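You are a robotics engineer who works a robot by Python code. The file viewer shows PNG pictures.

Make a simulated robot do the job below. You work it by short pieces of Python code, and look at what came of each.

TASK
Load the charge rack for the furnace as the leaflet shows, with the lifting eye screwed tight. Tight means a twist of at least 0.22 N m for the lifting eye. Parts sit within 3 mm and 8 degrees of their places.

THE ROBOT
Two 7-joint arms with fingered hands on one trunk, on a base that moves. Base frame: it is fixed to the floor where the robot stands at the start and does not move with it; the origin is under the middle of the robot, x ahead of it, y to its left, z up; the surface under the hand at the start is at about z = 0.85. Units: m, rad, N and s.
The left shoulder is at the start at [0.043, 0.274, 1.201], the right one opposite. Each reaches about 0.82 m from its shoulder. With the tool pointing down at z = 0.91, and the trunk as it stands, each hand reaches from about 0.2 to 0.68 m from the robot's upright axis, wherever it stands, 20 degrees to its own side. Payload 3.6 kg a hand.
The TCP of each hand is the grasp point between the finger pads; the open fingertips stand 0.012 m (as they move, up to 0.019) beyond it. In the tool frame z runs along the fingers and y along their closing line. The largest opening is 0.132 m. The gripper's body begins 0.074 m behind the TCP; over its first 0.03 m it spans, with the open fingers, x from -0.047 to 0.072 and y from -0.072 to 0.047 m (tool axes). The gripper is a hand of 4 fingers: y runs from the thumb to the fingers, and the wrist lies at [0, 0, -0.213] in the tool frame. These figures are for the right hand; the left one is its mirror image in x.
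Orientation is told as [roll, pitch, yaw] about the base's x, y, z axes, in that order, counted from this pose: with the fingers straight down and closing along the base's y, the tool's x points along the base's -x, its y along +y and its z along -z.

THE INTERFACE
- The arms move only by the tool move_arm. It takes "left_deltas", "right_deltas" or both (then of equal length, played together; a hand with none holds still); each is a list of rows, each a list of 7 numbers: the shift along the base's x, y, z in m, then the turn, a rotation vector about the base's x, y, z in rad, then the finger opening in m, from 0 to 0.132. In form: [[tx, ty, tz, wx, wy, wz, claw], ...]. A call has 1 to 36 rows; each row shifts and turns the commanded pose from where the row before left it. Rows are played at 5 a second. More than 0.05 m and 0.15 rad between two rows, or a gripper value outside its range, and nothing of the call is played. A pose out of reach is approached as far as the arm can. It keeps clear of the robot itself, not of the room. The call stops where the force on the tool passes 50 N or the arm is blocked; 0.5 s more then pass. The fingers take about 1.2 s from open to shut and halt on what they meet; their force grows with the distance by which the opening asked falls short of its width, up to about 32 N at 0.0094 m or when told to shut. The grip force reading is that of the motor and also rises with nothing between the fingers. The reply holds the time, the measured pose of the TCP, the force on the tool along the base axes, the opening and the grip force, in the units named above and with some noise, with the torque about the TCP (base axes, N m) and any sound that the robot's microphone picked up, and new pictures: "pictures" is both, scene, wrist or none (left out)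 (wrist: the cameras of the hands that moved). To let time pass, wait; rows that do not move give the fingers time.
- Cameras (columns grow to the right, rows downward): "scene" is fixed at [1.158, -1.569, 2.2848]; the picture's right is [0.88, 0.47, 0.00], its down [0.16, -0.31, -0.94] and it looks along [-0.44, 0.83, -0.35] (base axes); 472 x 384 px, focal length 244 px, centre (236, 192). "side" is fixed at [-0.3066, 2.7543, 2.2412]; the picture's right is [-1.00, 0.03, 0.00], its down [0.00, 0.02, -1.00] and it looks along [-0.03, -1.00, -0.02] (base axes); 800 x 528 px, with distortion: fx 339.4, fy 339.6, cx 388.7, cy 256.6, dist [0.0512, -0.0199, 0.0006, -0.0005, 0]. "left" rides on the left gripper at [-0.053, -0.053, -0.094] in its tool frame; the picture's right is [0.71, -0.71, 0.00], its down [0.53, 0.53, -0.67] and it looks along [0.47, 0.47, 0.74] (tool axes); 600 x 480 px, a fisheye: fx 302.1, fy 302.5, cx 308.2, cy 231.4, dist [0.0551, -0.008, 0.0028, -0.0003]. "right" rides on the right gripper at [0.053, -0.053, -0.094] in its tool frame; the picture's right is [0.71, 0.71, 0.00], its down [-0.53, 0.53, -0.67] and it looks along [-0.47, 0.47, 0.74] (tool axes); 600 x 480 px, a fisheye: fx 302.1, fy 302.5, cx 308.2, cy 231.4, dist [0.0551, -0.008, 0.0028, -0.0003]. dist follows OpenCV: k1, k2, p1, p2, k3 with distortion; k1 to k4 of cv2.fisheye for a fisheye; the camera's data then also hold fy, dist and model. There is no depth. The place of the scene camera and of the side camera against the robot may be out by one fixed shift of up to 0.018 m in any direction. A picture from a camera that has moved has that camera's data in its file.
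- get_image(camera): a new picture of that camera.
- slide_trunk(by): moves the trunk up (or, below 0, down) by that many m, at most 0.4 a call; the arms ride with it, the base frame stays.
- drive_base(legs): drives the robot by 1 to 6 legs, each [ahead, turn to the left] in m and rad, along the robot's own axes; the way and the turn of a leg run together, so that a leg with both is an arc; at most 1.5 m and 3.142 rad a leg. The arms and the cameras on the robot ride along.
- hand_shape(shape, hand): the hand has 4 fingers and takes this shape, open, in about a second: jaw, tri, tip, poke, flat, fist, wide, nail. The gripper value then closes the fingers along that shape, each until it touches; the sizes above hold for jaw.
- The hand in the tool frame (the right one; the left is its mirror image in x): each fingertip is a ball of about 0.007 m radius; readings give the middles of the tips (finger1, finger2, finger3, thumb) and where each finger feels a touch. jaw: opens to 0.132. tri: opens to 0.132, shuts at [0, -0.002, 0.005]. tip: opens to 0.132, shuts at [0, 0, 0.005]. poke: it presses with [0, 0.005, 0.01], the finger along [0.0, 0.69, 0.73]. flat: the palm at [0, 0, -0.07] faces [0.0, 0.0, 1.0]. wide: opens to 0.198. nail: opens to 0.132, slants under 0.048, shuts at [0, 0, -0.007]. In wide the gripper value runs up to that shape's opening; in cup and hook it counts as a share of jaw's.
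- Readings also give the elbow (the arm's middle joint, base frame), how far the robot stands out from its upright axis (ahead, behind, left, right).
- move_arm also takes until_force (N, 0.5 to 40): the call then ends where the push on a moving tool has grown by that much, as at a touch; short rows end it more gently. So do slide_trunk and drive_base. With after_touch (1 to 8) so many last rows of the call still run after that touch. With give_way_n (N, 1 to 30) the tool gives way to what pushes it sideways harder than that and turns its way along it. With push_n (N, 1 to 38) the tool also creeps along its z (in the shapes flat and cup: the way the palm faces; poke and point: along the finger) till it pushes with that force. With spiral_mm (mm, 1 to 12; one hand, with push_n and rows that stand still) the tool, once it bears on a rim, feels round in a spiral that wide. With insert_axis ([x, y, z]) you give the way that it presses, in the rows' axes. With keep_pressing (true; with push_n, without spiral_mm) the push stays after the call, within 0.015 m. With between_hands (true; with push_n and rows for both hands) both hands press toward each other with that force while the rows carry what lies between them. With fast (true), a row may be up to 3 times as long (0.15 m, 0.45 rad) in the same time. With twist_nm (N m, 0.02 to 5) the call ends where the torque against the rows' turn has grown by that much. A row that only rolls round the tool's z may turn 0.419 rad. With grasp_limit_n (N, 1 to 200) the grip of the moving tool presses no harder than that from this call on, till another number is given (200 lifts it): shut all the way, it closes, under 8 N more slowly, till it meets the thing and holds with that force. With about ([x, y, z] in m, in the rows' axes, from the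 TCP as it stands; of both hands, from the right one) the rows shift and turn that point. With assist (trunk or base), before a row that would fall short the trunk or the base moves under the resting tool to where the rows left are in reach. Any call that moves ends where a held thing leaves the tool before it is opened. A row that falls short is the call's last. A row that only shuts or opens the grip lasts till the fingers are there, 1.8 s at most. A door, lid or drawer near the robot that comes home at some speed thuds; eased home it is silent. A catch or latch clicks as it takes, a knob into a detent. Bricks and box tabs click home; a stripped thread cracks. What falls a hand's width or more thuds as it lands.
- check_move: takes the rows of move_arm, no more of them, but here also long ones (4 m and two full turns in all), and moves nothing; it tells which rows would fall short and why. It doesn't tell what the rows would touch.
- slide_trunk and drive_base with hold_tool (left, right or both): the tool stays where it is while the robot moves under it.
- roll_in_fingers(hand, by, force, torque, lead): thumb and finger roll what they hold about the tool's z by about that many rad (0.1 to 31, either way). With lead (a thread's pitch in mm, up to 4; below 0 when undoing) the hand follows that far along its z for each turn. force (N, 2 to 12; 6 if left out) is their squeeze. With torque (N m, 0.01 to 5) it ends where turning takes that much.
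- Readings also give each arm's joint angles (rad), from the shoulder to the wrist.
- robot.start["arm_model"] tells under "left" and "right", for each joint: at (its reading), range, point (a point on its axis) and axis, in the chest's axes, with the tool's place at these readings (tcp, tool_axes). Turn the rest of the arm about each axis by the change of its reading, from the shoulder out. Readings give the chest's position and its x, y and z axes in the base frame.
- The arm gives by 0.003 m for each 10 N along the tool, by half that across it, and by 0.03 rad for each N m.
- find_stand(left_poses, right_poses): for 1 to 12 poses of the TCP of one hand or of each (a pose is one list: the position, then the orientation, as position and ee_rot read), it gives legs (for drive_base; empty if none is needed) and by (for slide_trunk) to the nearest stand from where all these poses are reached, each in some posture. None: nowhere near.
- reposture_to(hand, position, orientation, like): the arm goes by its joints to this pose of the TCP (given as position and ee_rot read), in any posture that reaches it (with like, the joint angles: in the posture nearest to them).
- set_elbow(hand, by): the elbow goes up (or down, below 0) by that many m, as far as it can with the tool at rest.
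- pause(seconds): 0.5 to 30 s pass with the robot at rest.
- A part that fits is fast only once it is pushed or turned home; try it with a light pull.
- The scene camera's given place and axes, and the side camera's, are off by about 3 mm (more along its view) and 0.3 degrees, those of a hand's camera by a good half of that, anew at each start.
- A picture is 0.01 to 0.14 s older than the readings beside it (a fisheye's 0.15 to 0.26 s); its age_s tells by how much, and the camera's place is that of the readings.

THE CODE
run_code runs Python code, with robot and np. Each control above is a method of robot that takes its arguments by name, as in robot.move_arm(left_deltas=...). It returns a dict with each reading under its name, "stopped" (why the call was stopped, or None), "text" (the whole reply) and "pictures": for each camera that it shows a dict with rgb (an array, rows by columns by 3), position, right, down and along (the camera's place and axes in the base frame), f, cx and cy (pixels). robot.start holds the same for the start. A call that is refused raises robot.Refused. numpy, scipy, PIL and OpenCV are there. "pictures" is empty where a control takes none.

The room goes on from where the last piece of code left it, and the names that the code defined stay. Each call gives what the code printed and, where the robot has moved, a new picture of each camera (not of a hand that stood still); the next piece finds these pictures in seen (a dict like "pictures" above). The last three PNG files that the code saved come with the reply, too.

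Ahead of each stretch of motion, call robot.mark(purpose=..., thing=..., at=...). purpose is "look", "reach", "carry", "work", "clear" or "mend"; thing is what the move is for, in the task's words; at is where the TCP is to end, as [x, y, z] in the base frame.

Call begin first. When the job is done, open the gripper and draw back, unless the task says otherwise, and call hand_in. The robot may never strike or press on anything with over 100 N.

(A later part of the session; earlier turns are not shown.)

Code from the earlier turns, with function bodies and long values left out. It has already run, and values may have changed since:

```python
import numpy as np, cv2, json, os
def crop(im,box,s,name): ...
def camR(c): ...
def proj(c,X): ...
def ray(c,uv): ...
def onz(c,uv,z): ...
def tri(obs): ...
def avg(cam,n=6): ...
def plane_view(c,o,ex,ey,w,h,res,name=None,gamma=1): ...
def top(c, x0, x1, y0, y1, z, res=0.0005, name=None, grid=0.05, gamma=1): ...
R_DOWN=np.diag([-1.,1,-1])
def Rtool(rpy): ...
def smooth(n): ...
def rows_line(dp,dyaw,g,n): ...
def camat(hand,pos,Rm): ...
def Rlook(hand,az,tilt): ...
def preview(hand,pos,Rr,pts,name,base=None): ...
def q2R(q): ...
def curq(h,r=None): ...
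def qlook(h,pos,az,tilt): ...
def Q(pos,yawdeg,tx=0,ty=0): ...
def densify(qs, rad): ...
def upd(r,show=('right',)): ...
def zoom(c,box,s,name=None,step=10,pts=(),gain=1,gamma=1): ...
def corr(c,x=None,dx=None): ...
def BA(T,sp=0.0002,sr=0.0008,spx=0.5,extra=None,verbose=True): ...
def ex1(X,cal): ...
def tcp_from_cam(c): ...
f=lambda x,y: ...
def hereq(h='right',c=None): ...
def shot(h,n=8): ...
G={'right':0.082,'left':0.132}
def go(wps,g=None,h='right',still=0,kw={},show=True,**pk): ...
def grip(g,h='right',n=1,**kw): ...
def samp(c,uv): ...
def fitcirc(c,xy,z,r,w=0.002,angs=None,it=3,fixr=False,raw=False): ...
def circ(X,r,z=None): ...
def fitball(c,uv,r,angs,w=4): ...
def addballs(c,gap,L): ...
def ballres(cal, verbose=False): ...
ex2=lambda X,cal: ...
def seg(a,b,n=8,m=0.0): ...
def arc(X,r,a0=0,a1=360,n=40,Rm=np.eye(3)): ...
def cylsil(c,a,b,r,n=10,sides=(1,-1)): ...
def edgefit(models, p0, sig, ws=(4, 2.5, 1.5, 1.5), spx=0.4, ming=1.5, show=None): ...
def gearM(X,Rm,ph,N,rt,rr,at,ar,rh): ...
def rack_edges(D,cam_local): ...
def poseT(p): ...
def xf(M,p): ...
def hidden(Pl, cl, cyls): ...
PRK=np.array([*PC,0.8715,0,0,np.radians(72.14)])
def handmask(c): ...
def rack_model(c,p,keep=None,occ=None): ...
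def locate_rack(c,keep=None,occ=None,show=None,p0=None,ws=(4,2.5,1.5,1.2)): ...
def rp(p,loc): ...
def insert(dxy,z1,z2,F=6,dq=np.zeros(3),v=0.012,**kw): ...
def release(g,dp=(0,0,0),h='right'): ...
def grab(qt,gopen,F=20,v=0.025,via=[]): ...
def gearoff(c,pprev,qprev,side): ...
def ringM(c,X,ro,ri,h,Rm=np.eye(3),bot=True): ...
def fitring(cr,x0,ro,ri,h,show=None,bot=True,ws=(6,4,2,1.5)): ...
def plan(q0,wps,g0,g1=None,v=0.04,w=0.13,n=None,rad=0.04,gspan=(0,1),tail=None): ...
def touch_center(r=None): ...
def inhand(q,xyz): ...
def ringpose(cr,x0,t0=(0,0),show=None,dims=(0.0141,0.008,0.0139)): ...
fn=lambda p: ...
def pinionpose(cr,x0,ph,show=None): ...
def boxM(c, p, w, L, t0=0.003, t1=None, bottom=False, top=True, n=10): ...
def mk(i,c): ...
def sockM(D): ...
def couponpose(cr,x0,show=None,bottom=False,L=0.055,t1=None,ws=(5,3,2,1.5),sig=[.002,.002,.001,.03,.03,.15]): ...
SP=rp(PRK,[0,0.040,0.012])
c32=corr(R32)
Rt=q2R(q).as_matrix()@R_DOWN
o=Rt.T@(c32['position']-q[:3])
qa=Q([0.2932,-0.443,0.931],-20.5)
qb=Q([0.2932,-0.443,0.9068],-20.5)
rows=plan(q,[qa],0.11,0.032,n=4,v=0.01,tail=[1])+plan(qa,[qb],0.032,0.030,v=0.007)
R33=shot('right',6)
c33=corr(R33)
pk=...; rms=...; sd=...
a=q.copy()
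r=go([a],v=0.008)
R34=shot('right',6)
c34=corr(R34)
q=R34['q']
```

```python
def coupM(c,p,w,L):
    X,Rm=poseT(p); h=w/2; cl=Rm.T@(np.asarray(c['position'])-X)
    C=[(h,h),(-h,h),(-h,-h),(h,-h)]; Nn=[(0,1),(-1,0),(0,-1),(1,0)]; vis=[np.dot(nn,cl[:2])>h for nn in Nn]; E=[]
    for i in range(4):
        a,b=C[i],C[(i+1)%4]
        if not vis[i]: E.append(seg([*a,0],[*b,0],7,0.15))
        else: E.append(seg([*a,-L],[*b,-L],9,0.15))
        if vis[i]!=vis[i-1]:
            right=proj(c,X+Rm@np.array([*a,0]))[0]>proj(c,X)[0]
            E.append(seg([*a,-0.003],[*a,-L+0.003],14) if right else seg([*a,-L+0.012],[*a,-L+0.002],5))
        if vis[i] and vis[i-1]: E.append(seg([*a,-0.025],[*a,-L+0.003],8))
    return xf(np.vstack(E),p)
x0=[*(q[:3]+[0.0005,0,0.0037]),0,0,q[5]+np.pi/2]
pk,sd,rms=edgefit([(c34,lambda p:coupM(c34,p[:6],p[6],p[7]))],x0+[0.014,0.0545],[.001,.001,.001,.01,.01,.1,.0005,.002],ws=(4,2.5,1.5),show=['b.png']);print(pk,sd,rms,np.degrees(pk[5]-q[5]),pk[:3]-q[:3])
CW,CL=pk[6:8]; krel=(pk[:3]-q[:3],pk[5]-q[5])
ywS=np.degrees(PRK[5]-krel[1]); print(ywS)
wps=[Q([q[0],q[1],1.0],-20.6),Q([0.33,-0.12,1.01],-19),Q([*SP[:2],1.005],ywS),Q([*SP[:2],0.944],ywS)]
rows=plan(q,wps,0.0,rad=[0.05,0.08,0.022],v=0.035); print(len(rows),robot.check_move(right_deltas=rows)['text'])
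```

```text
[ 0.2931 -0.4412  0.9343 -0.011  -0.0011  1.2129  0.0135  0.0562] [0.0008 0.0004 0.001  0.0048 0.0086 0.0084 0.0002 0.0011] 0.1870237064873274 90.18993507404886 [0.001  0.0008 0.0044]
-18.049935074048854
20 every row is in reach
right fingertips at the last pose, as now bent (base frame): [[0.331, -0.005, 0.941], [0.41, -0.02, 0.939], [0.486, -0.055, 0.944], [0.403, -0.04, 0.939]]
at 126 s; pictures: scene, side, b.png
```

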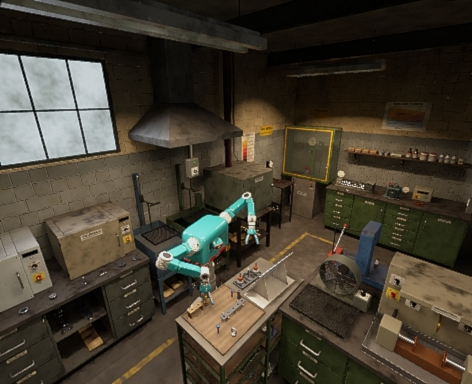

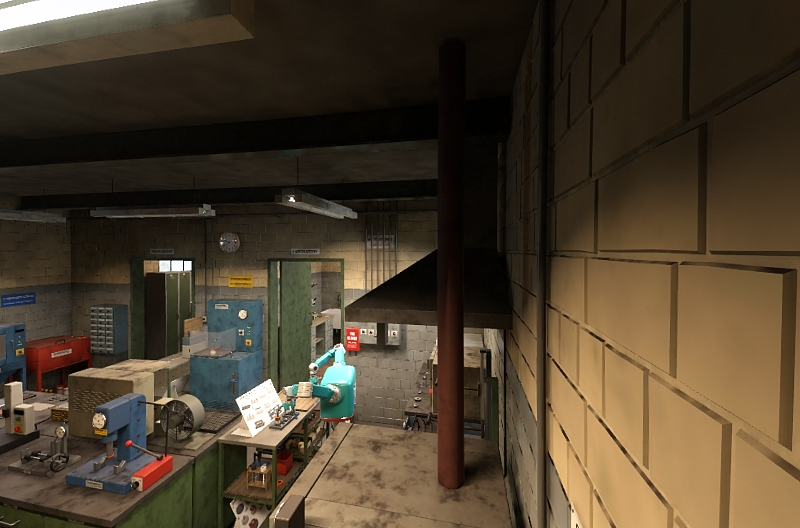

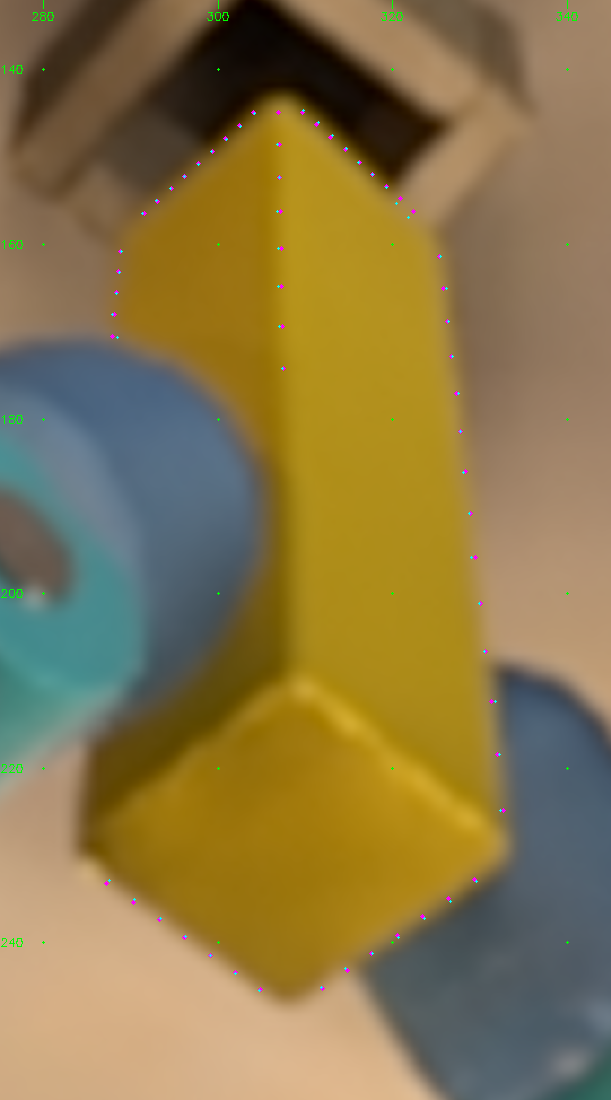

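```python
r=go(wps,rad=[0.05,0.08,0.022],v=0.035); print(r['right_joint angles'],r.get('right_touch'),r['right_fingertips'])
R35=shot('right',8); c35=corr(R35); q=R35['q']; L17=shot('left',8)
zoom(R35,(200,60,420,280),5.5,'a.png',20,gamma=0.8)
zoom(L17,(200,175,320,305),8,'b.png',10,gain=1.7);
```

```text
right p [ 0.4083 -0.0292  0.9432] tilt [0.004 0.004] yaw -17.9 F [0.0, -0.9, -0.3] T [0.0, -0.02, 0.01] gap 0.0088 gf 14.0 | stop: None t 132.4
   n 20 cam-tcp [ 0.4083 -0.0291  0.9425] err mm [ 1.6 -0.4 -1.5] tilt [0.005  0.0048]
[2.262, 0.297, -2.276, 1.689, -0.635, 0.681, 2.948] [None, [-0.0006, 0.0068, 0.0049], None, [0.0, -0.007, 0.005]] [[0.0774, 0.0002, 0.0027], [-0.0002, 0.0107, 0.0051], [-0.0833, 0.0005, 0.0002], [-0.0002, -0.0102, 0.0047]]
at 132 s; pictures: scene, right, side, a.png, b.png
```

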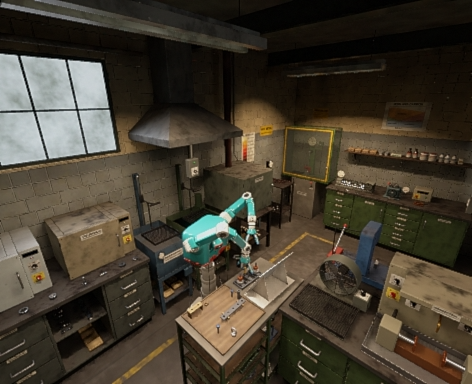

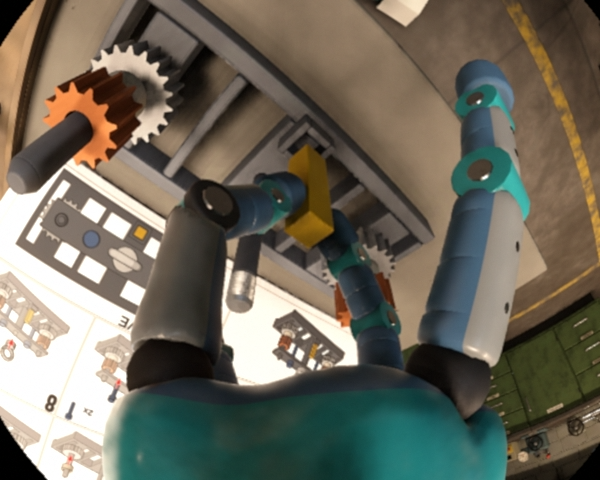

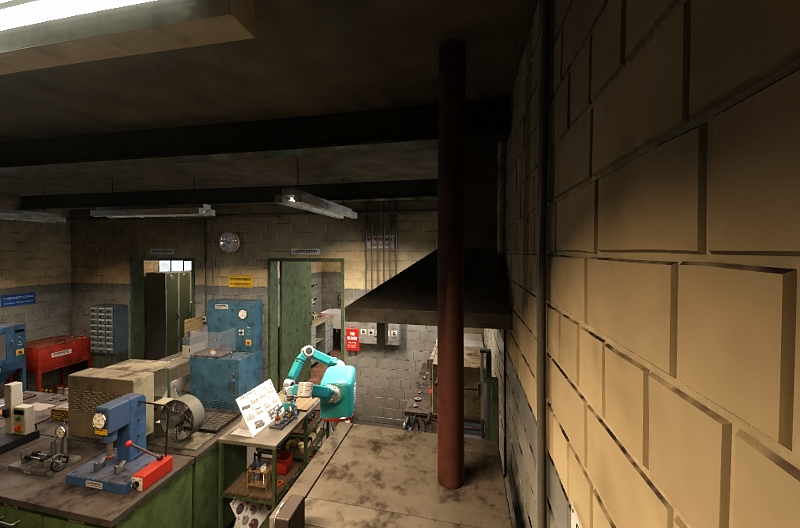

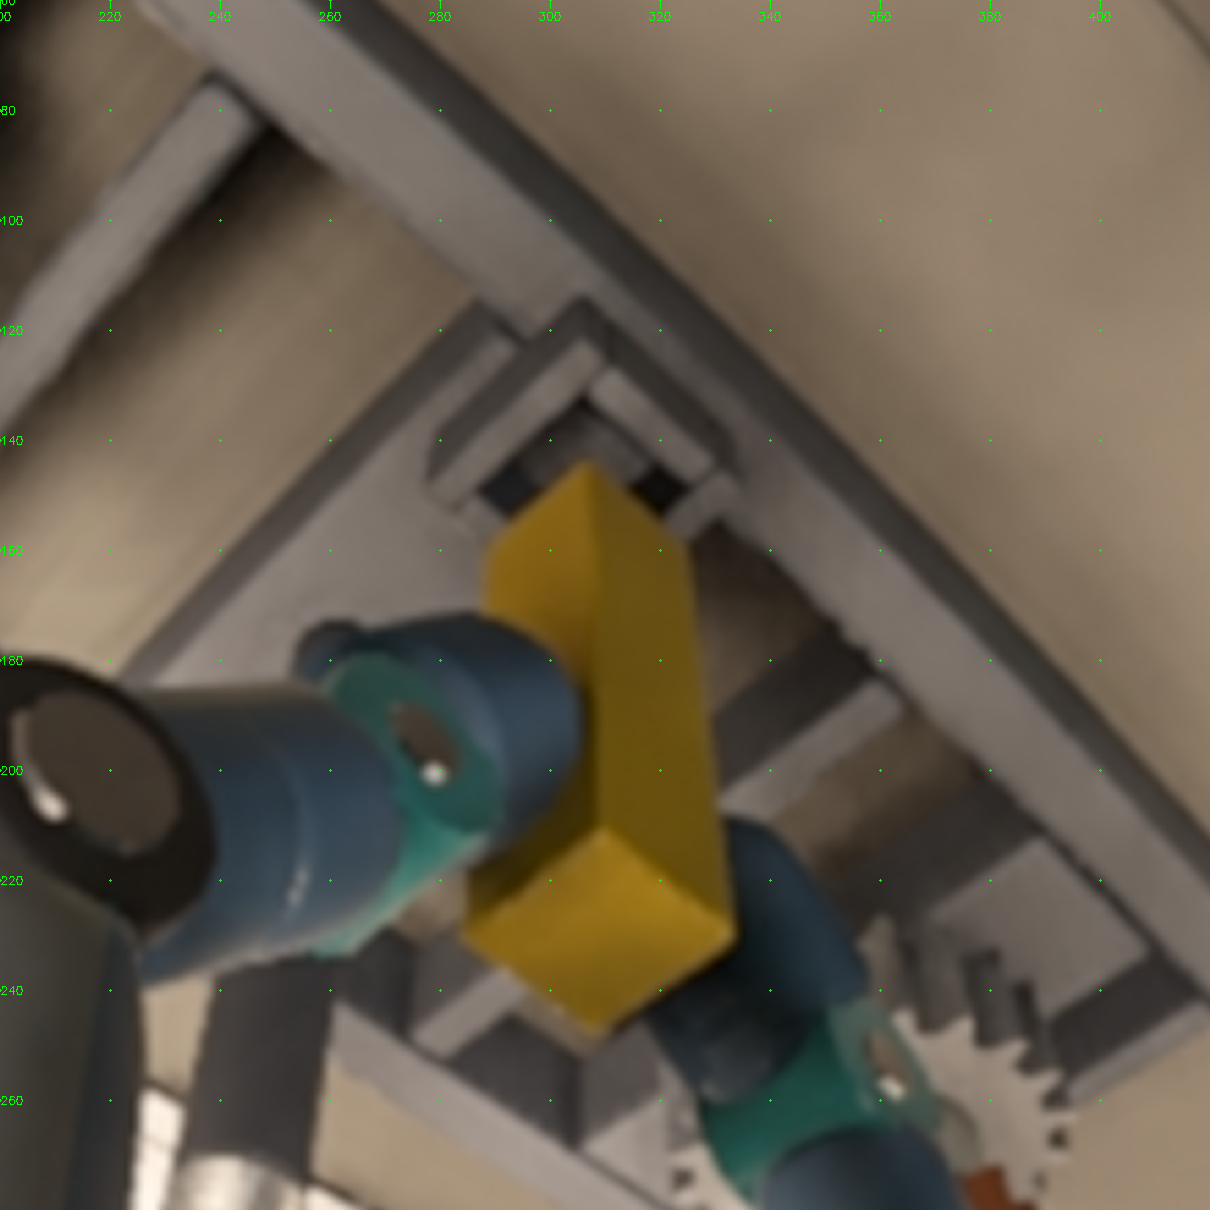

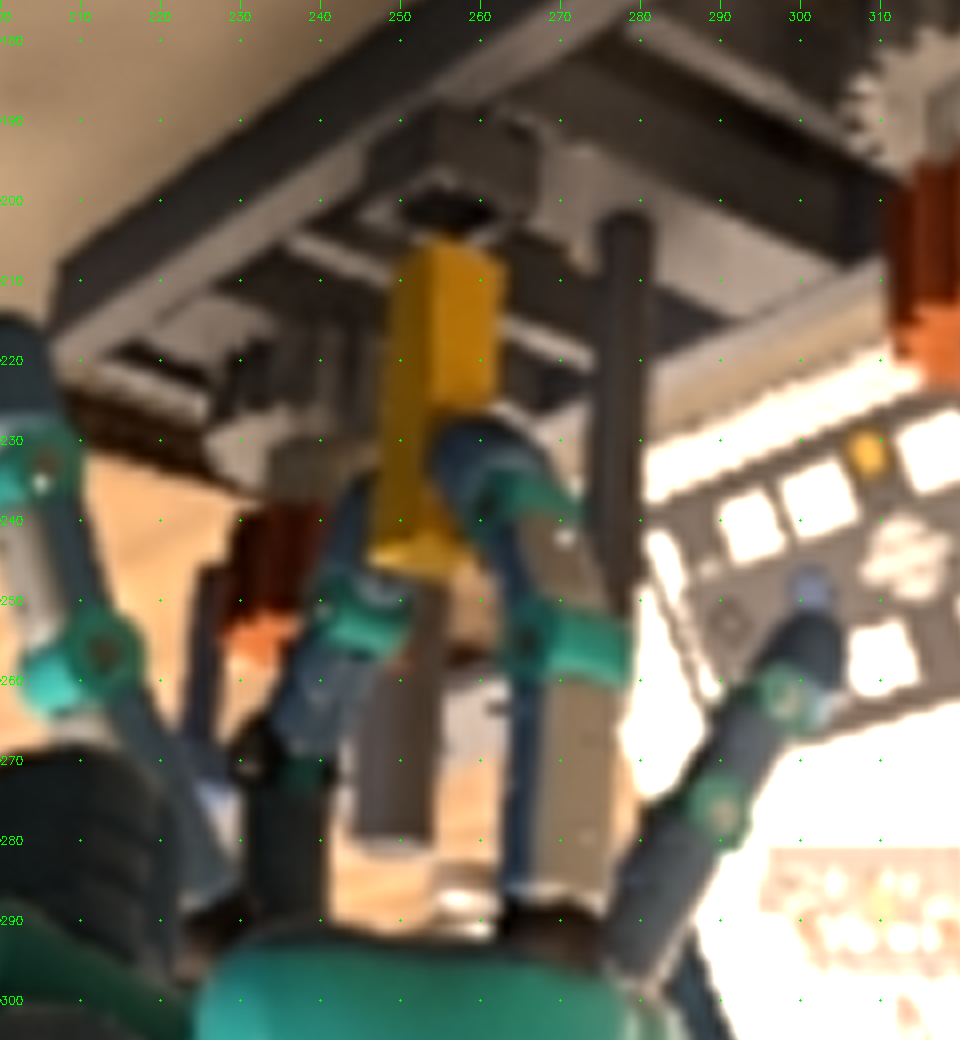

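```python
r=insert(np.array([-0.0003,-0.0005]),q[2]-0.003,0.9195,F=3,v=0.004)
R36=shot('right',6); L18=shot('left',6)
zoom(R36,(230,90,400,280),6,'a.png',20,gamma=0.8)
zoom(L18,(200,175,320,305),8,'b.png',10,gain=1.7);
```

```text
right p [ 0.406  -0.0298  0.9218] tilt [0.005 0.004] yaw -17.9 F [0.2, 0.7, 0.3] T [0.02, -0.03, 0.02] gap 0.0088 gf 14.2 | stop: None t 134.3
   n 8 cam-tcp [ 0.4078 -0.0306  0.9203] err mm [-0.2 -1.   0.8] tilt [0.0053 0.0038]
at 134 s; pictures: scene, right, side, a.png, b.png
```

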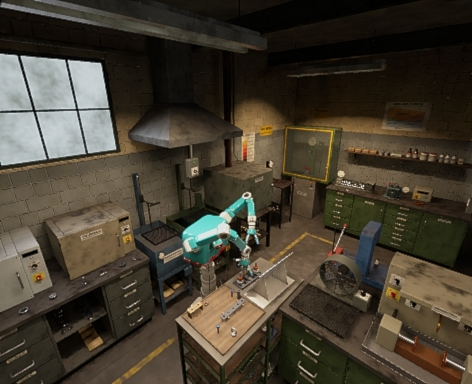

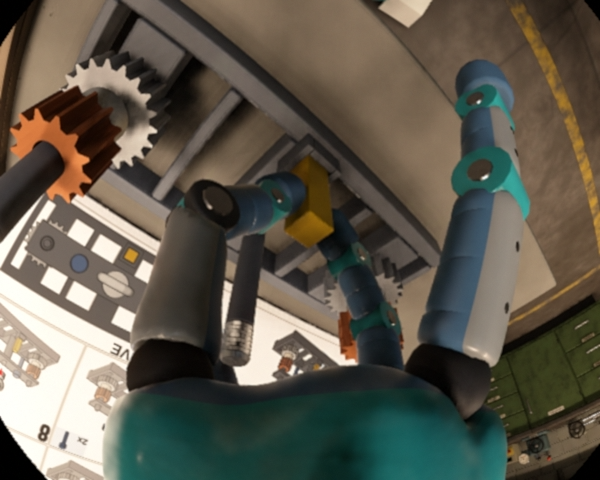

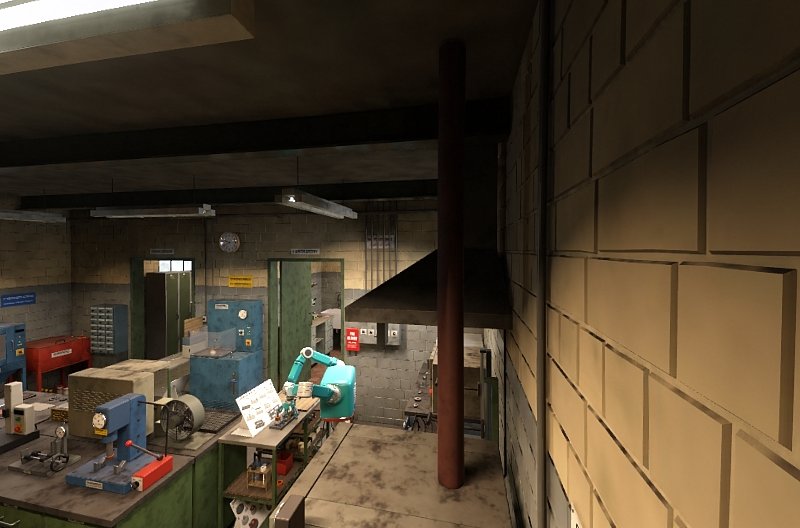

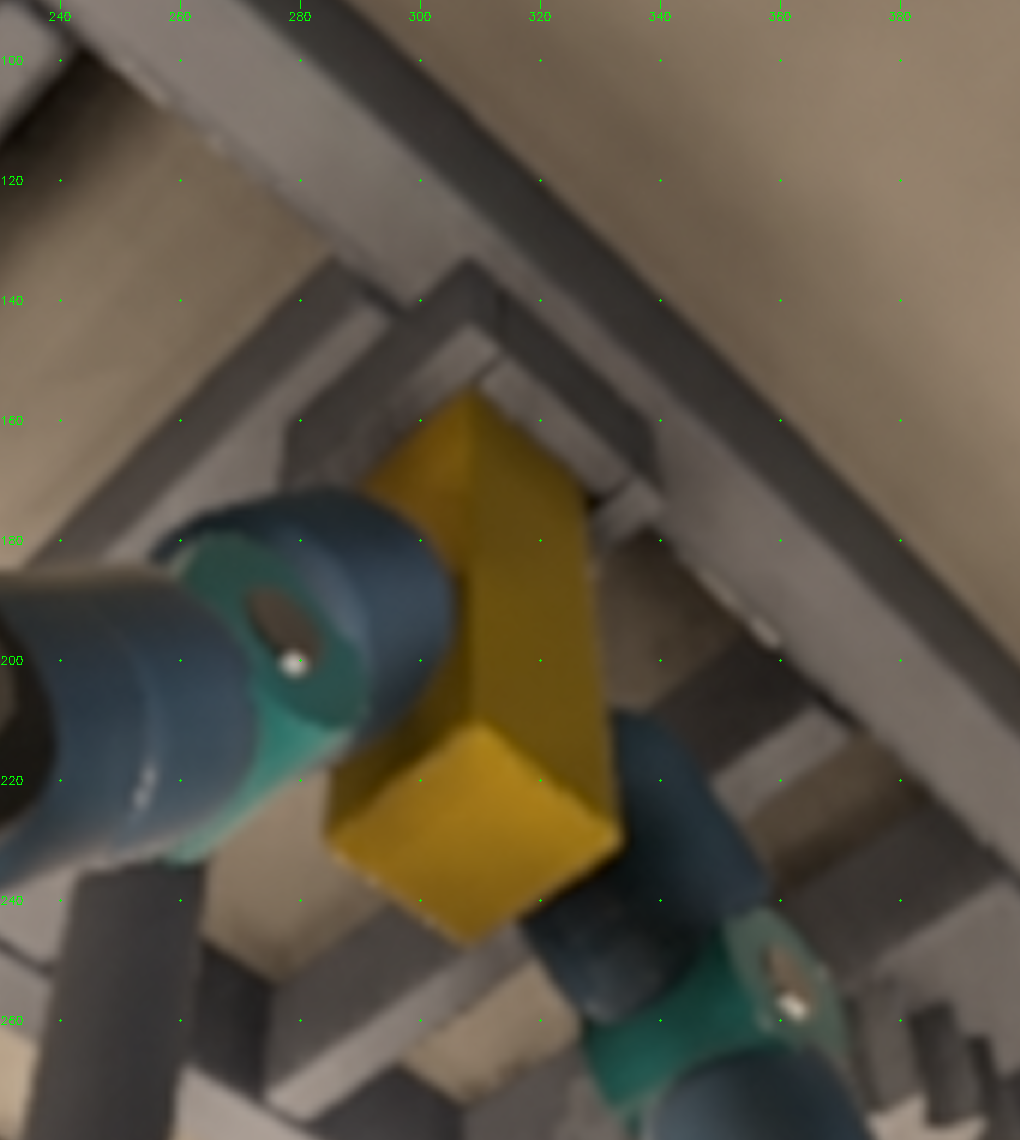

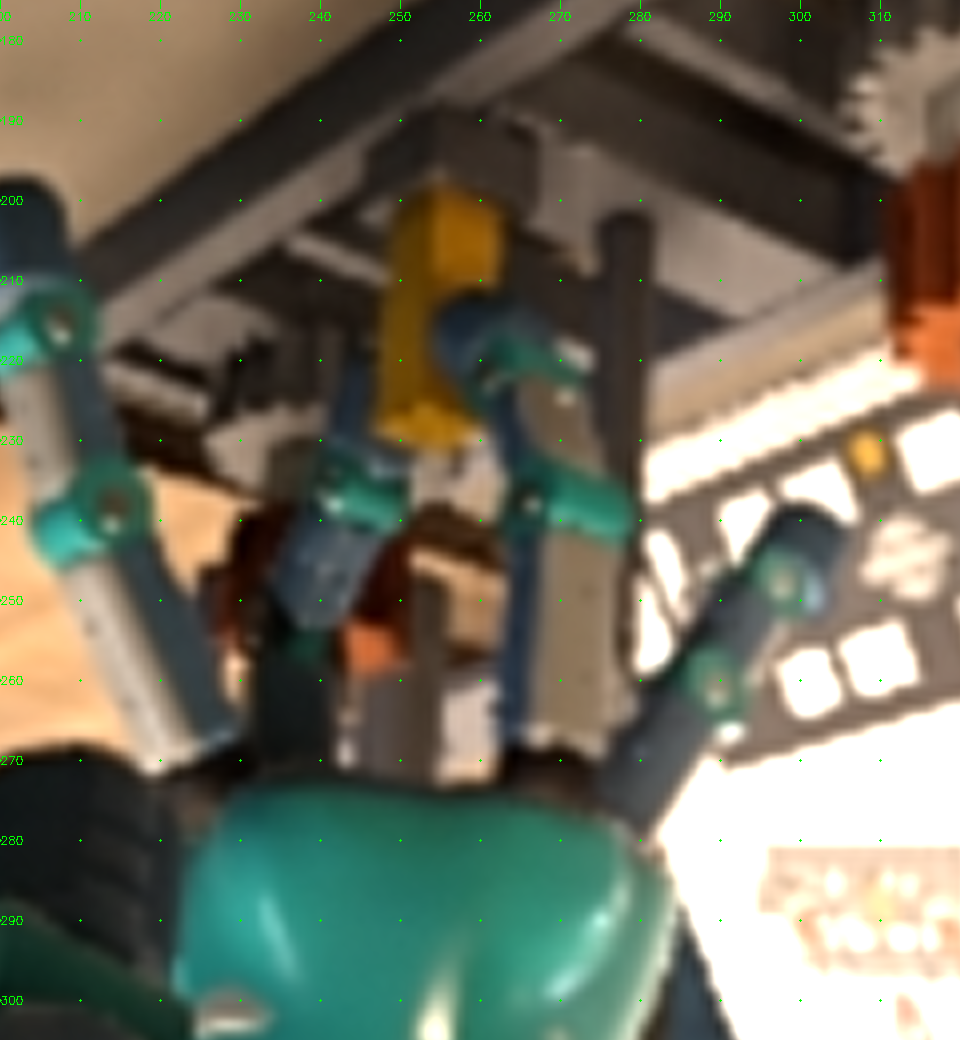

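```python
robot.mark(purpose='clear',thing='yellow test coupon',at=[0.407,-0.03,1.0])
release(0.036)
q=hereq()
r=go([Q([q[0],q[1],0.985],-18),Q([0.405,-0.06,1.01],-5)],0.07,v=0.03,rad=0.02,gspan=(0.3,1))
r=upd(robot.hand_shape(shape='jaw',hand='right')); G['right']=0.132
robot.mark(purpose='reach',thing='sleeve',at=[0.475,-0.2734,0.928])
r=go([Q([0.43,-0.22,1.02],30),Q([0.475,-0.2734,1.015],50),Q([0.475,-0.2734,0.968],50)],0.04,v=0.04,rad=[0.05,0.025],gspan=(0,0.55))
print(r['right_joint angles'])
R37=shot('right',8); c37=corr(R37); q=R37['q']; L19=shot('left',6)
zoom(R37,(230,70,400,260),6,'a.png',10,gamma=0.8)
zoom(L19,(200,175,320,305),8,'b.png',10,gain=1.7);
```

```text
right p [ 0.4064 -0.0298  0.9203] tilt [0.004 0.004] yaw -17.9 F [0.4, 0.4, -0.6] T [0.0, 0.02, -0.01] gap 0.037 gf 0.1 | stop: None t 136.0
right p [ 0.4042 -0.0585  1.0121] tilt [ 0.001 -0.002] yaw -5.4 F [0.6, 0.0, 0.2] T [-0.02, 0.0, 0.02] gap 0.0697 gf 0.0 | stop: None t 137.7
   n 6 cam-tcp [ 0.4052 -0.0591  1.0112] err mm [0.2 0.9 1.2] tilt [-0.001  -0.0015]
right p [ 0.4043 -0.0584  1.0119] tilt [-0.001 -0.003] yaw -5.4 F [0.2, 0.5, 0.0] T [0.02, -0.02, 0.02] gap 0.1272 gf 0.0 | stop: None t 138.6
right p [ 0.4746 -0.2727  0.9666] tilt [0.003 0.   ] yaw 50.1 F [0.0, 1.1, 0.7] T [0.03, 0.0, 0.05] gap 0.0401 gf 0.1 | stop: None t 141.5
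   n 13 cam-tcp [ 0.4762 -0.2736  0.967 ] err mm [ 1.2 -0.2 -1. ] tilt [0.0033 0.0007]
[1.995, 1.025, -2.189, 1.749, -1.087, 0.969, 1.475]
at 142 s; pictures: scene, right, side, a.png, b.png
```

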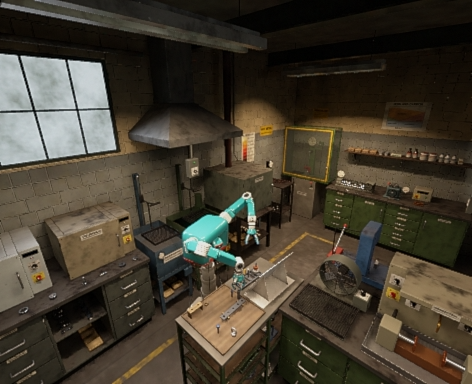

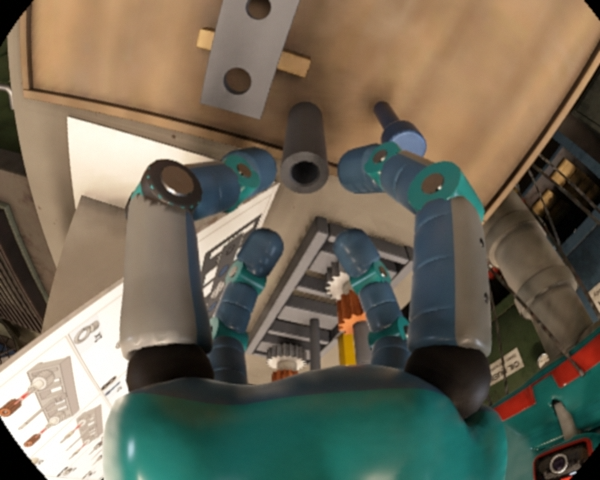

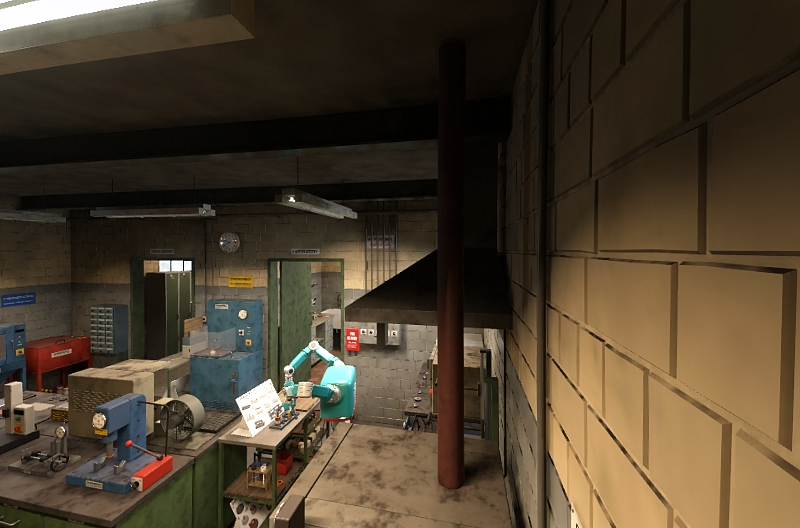

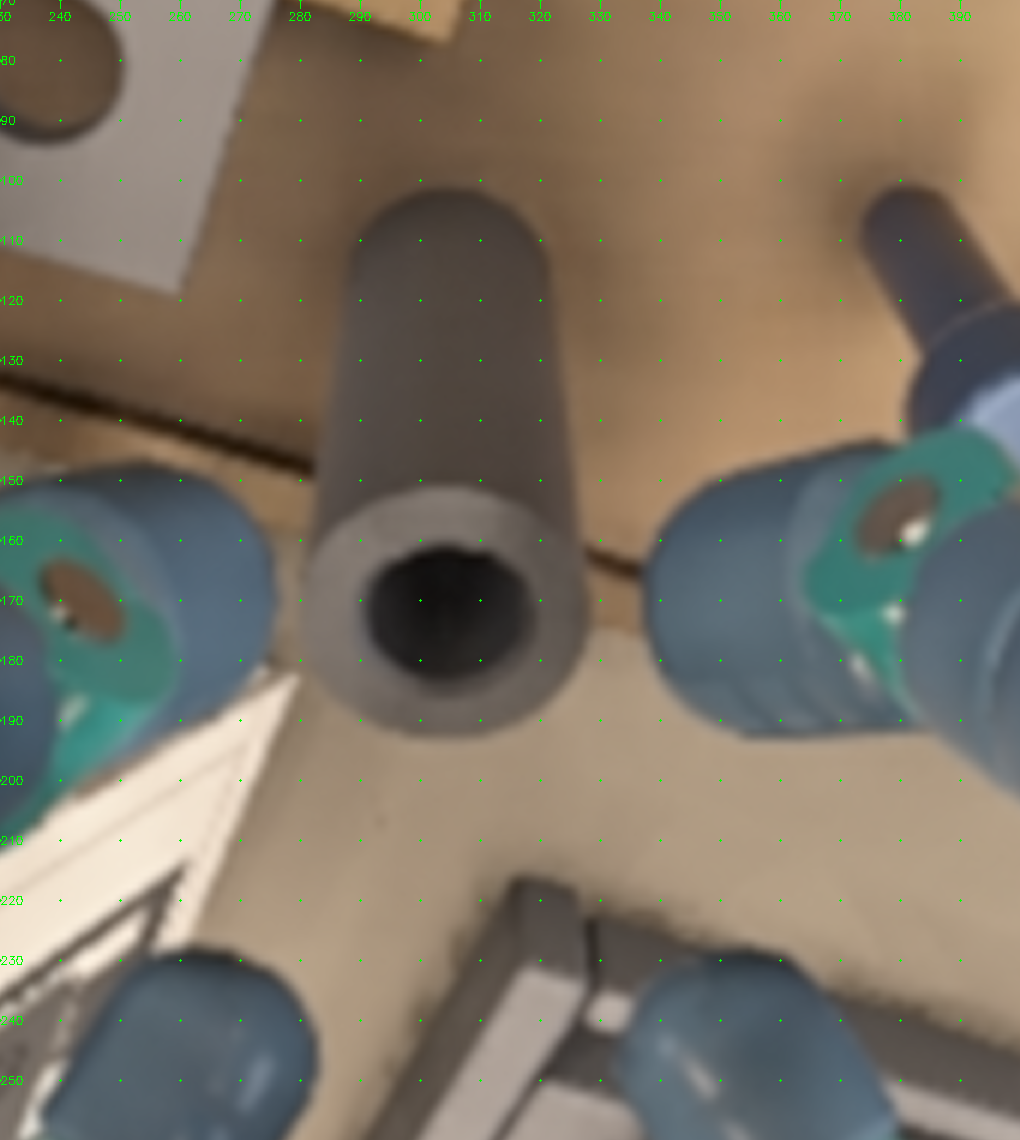

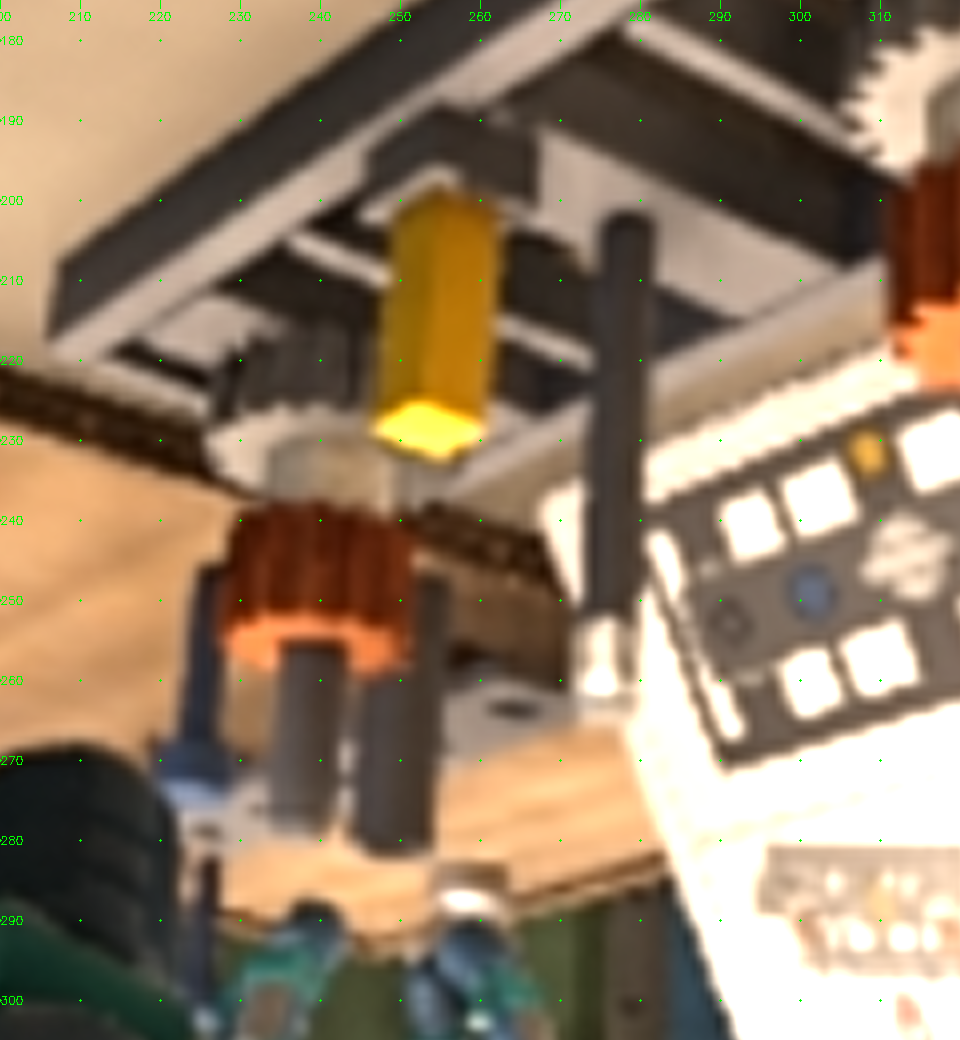

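```python
def tubeM(c,X,ro,ri,L,Rm=np.eye(3),sil=(0.004,None),bot=True,barc=60):
    X=np.array(X); v=np.asarray(c['position'])-X; a=np.degrees(np.arctan2(v[1],v[0])); ax=Rm[:,2]
    E=[arc(X,ro,n=48,Rm=Rm)]
    if ri: E.append(arc(X,ri,n=30,Rm=Rm))
    E.append(cylsil(c,X-sil[0]*ax,X-(sil[1] or L-0.004)*ax,ro,14))
    if bot: E.append(arc(X-L*ax,ro,a-barc,a+barc,14,Rm))
    return np.vstack(E)
x0=onz(c37,(304.3,172.5),0.932)
psl,sd,rms=edgefit([(c37,lambda p:tubeM(c37,p[:3],p[3],p[4],p[2]-p[5]))],[*x0,0.0115,0.0068,0.8556],[.003,.003,.003,.002,.002,.001],ws=(4,2.5,1.5),show=['a.png']);print(psl,sd,rms,psl[2]-psl[5])
SL=(psl[3],psl[4],psl[2]-psl[5])
assert abs(psl[2]-0.932)<0.004
r=go([Q([psl[0],psl[1],psl[2]-0.006],50)],0.036,v=0.012)
R38=shot('right',6); c38=corr(R38); q=R38['q']
p2,sd,rms=edgefit([(c38,lambda p:tubeM(c38,p[:3],*SL))],psl[:3],[.003]*3,ws=(5,3,1.5),show=['b.png']);print(p2,sd,rms,p2-q[:3])
```

```text
[ 0.4777 -0.2731  0.9309  0.0118  0.0064  0.8557] [0.     0.0004 0.0007 0.0001 0.0001 0.001 ] 0.24290402138797496 0.07516267012792088
right p [ 0.4769 -0.2724  0.9251] tilt [ 0.002 -0.001] yaw 50.1 F [-0.5, 0.1, 0.1] T [-0.05, 0.02, 0.02] gap 0.0364 gf 0.1 | stop: None t 143.2
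   n 6 cam-tcp [ 0.4782 -0.2723  0.9245] err mm [ 0.5  0.8 -0.3] tilt [0.0004 0.0001]
[ 0.4774 -0.2706  0.9274] [0.0001 0.0003 0.0003] 0.44647591906816947 [-0.0008  0.0017  0.0029]
at 143 s; pictures: scene, right, side, a.png, b.png
```

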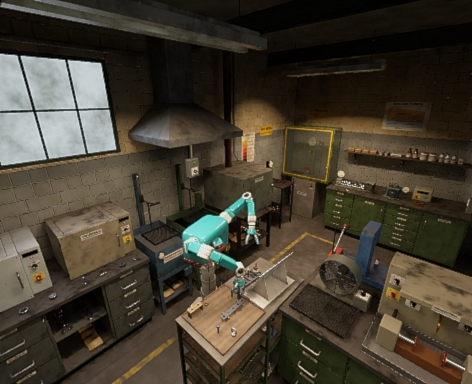

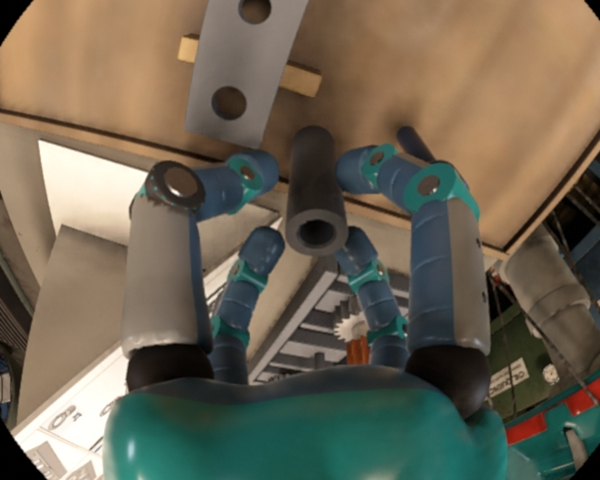

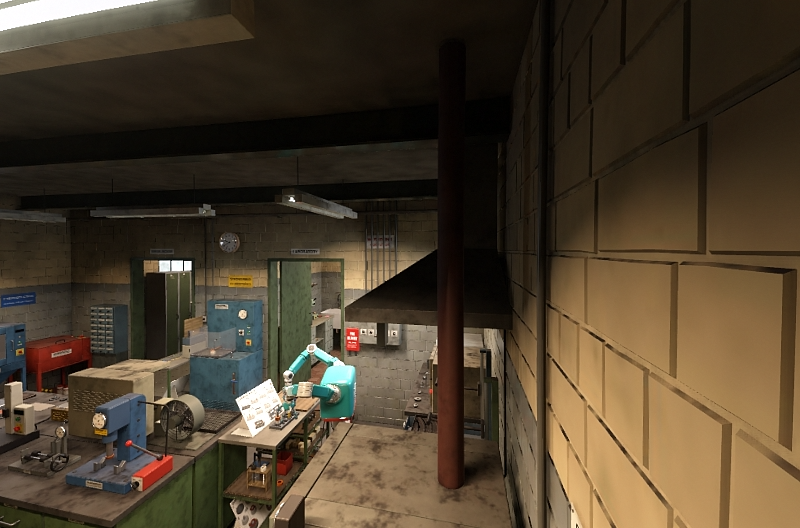

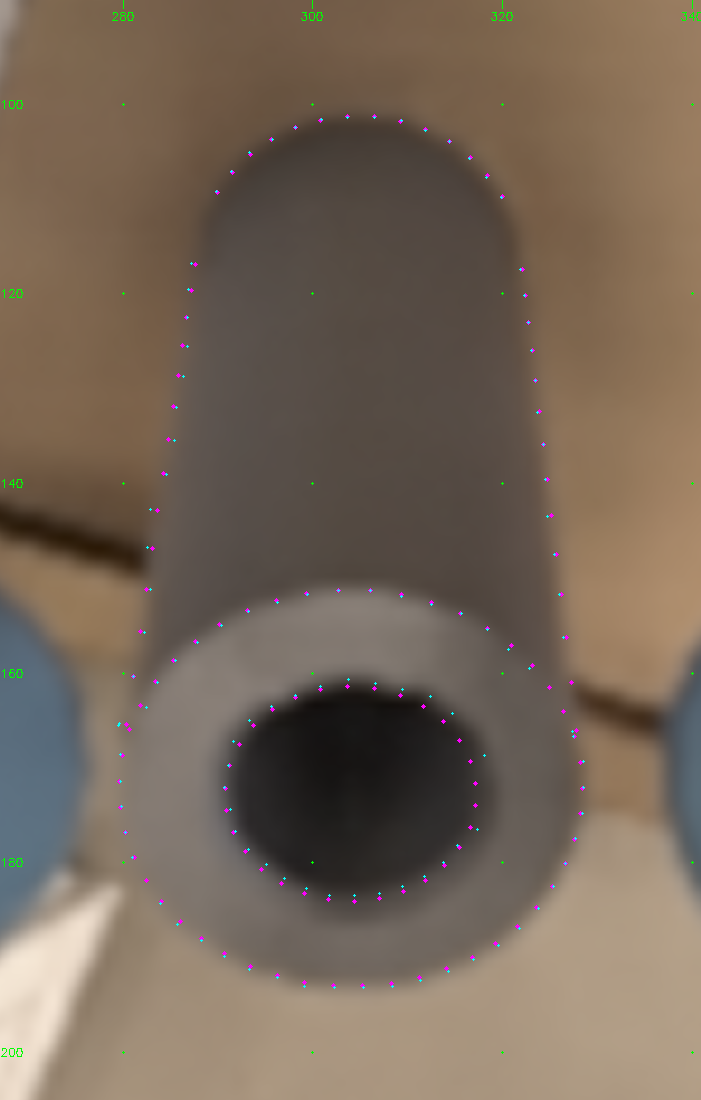

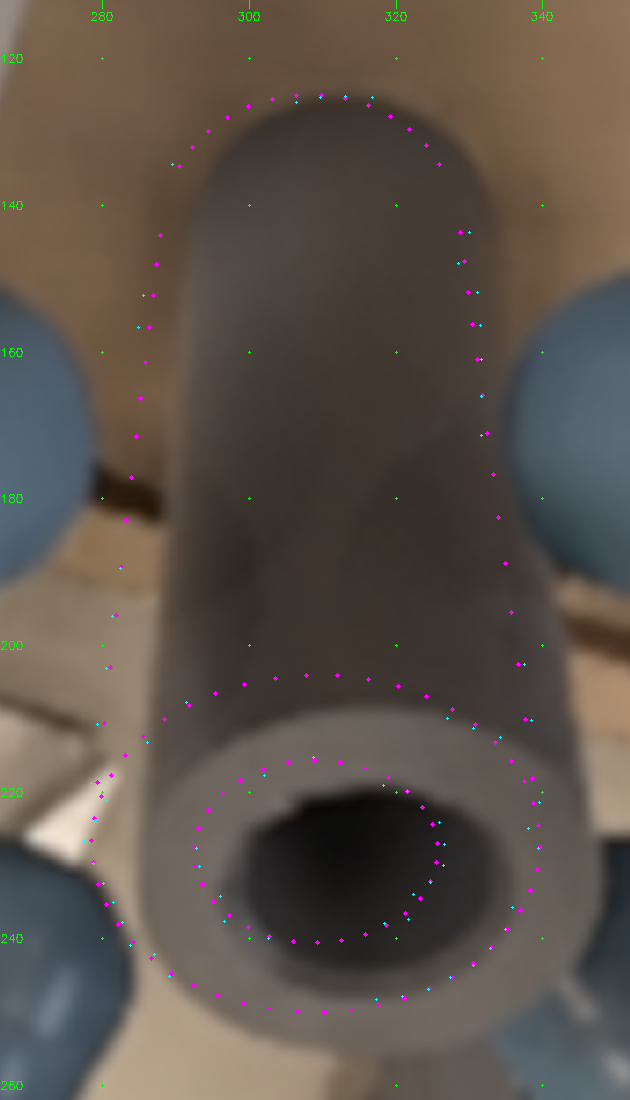

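```python
x0=onz(c38,(316.5,232.5),0.931)
p2,sd,rms=edgefit([(c38,lambda p:tubeM(c38,p[:3],SL[0],None,SL[2]))],x0,[.003]*3,ws=(4,2.5,1.5),show=['b.png']);print(p2,sd,rms,p2-q[:3])
assert rms<0.3
dp=(p2-q[:3])*[0.85,0.85,0]
r=upd(robot.move_arm(right_deltas=[[*map(float,dp),0,0,0,0.034],[0,0,0,0,0,0,0.034]])); G['right']=0.034
R39=shot('right',5); c39=corr(R39); q=R39['q']
p3,sd,rms=edgefit([(c39,lambda p:tubeM(c39,p[:3],SL[0],None,SL[2]))],p2,[.003]*3,ws=(6,4,2.5,1.5),show=['a.png']);print(p3,sd,rms,p3-q[:3])
```

```text
[ 0.4749 -0.2728  0.9327] [0.     0.0001 0.0001] 0.1263524366222451 [-0.0032 -0.0005  0.0082]
right p [ 0.4747 -0.2744  0.9269] tilt [ 0.003 -0.003] yaw 50.1 F [0.5, 0.3, 0.3] T [0.02, -0.01, -0.02] gap 0.0341 gf 0.0 | stop: None t 144.0
[ 0.4752 -0.2732  0.9339] [0.     0.0001 0.0001] 0.16381736141407224 [ 0.0005 -0.0005  0.0086]
at 144 s; pictures: scene, right, side, b.png, a.png
```

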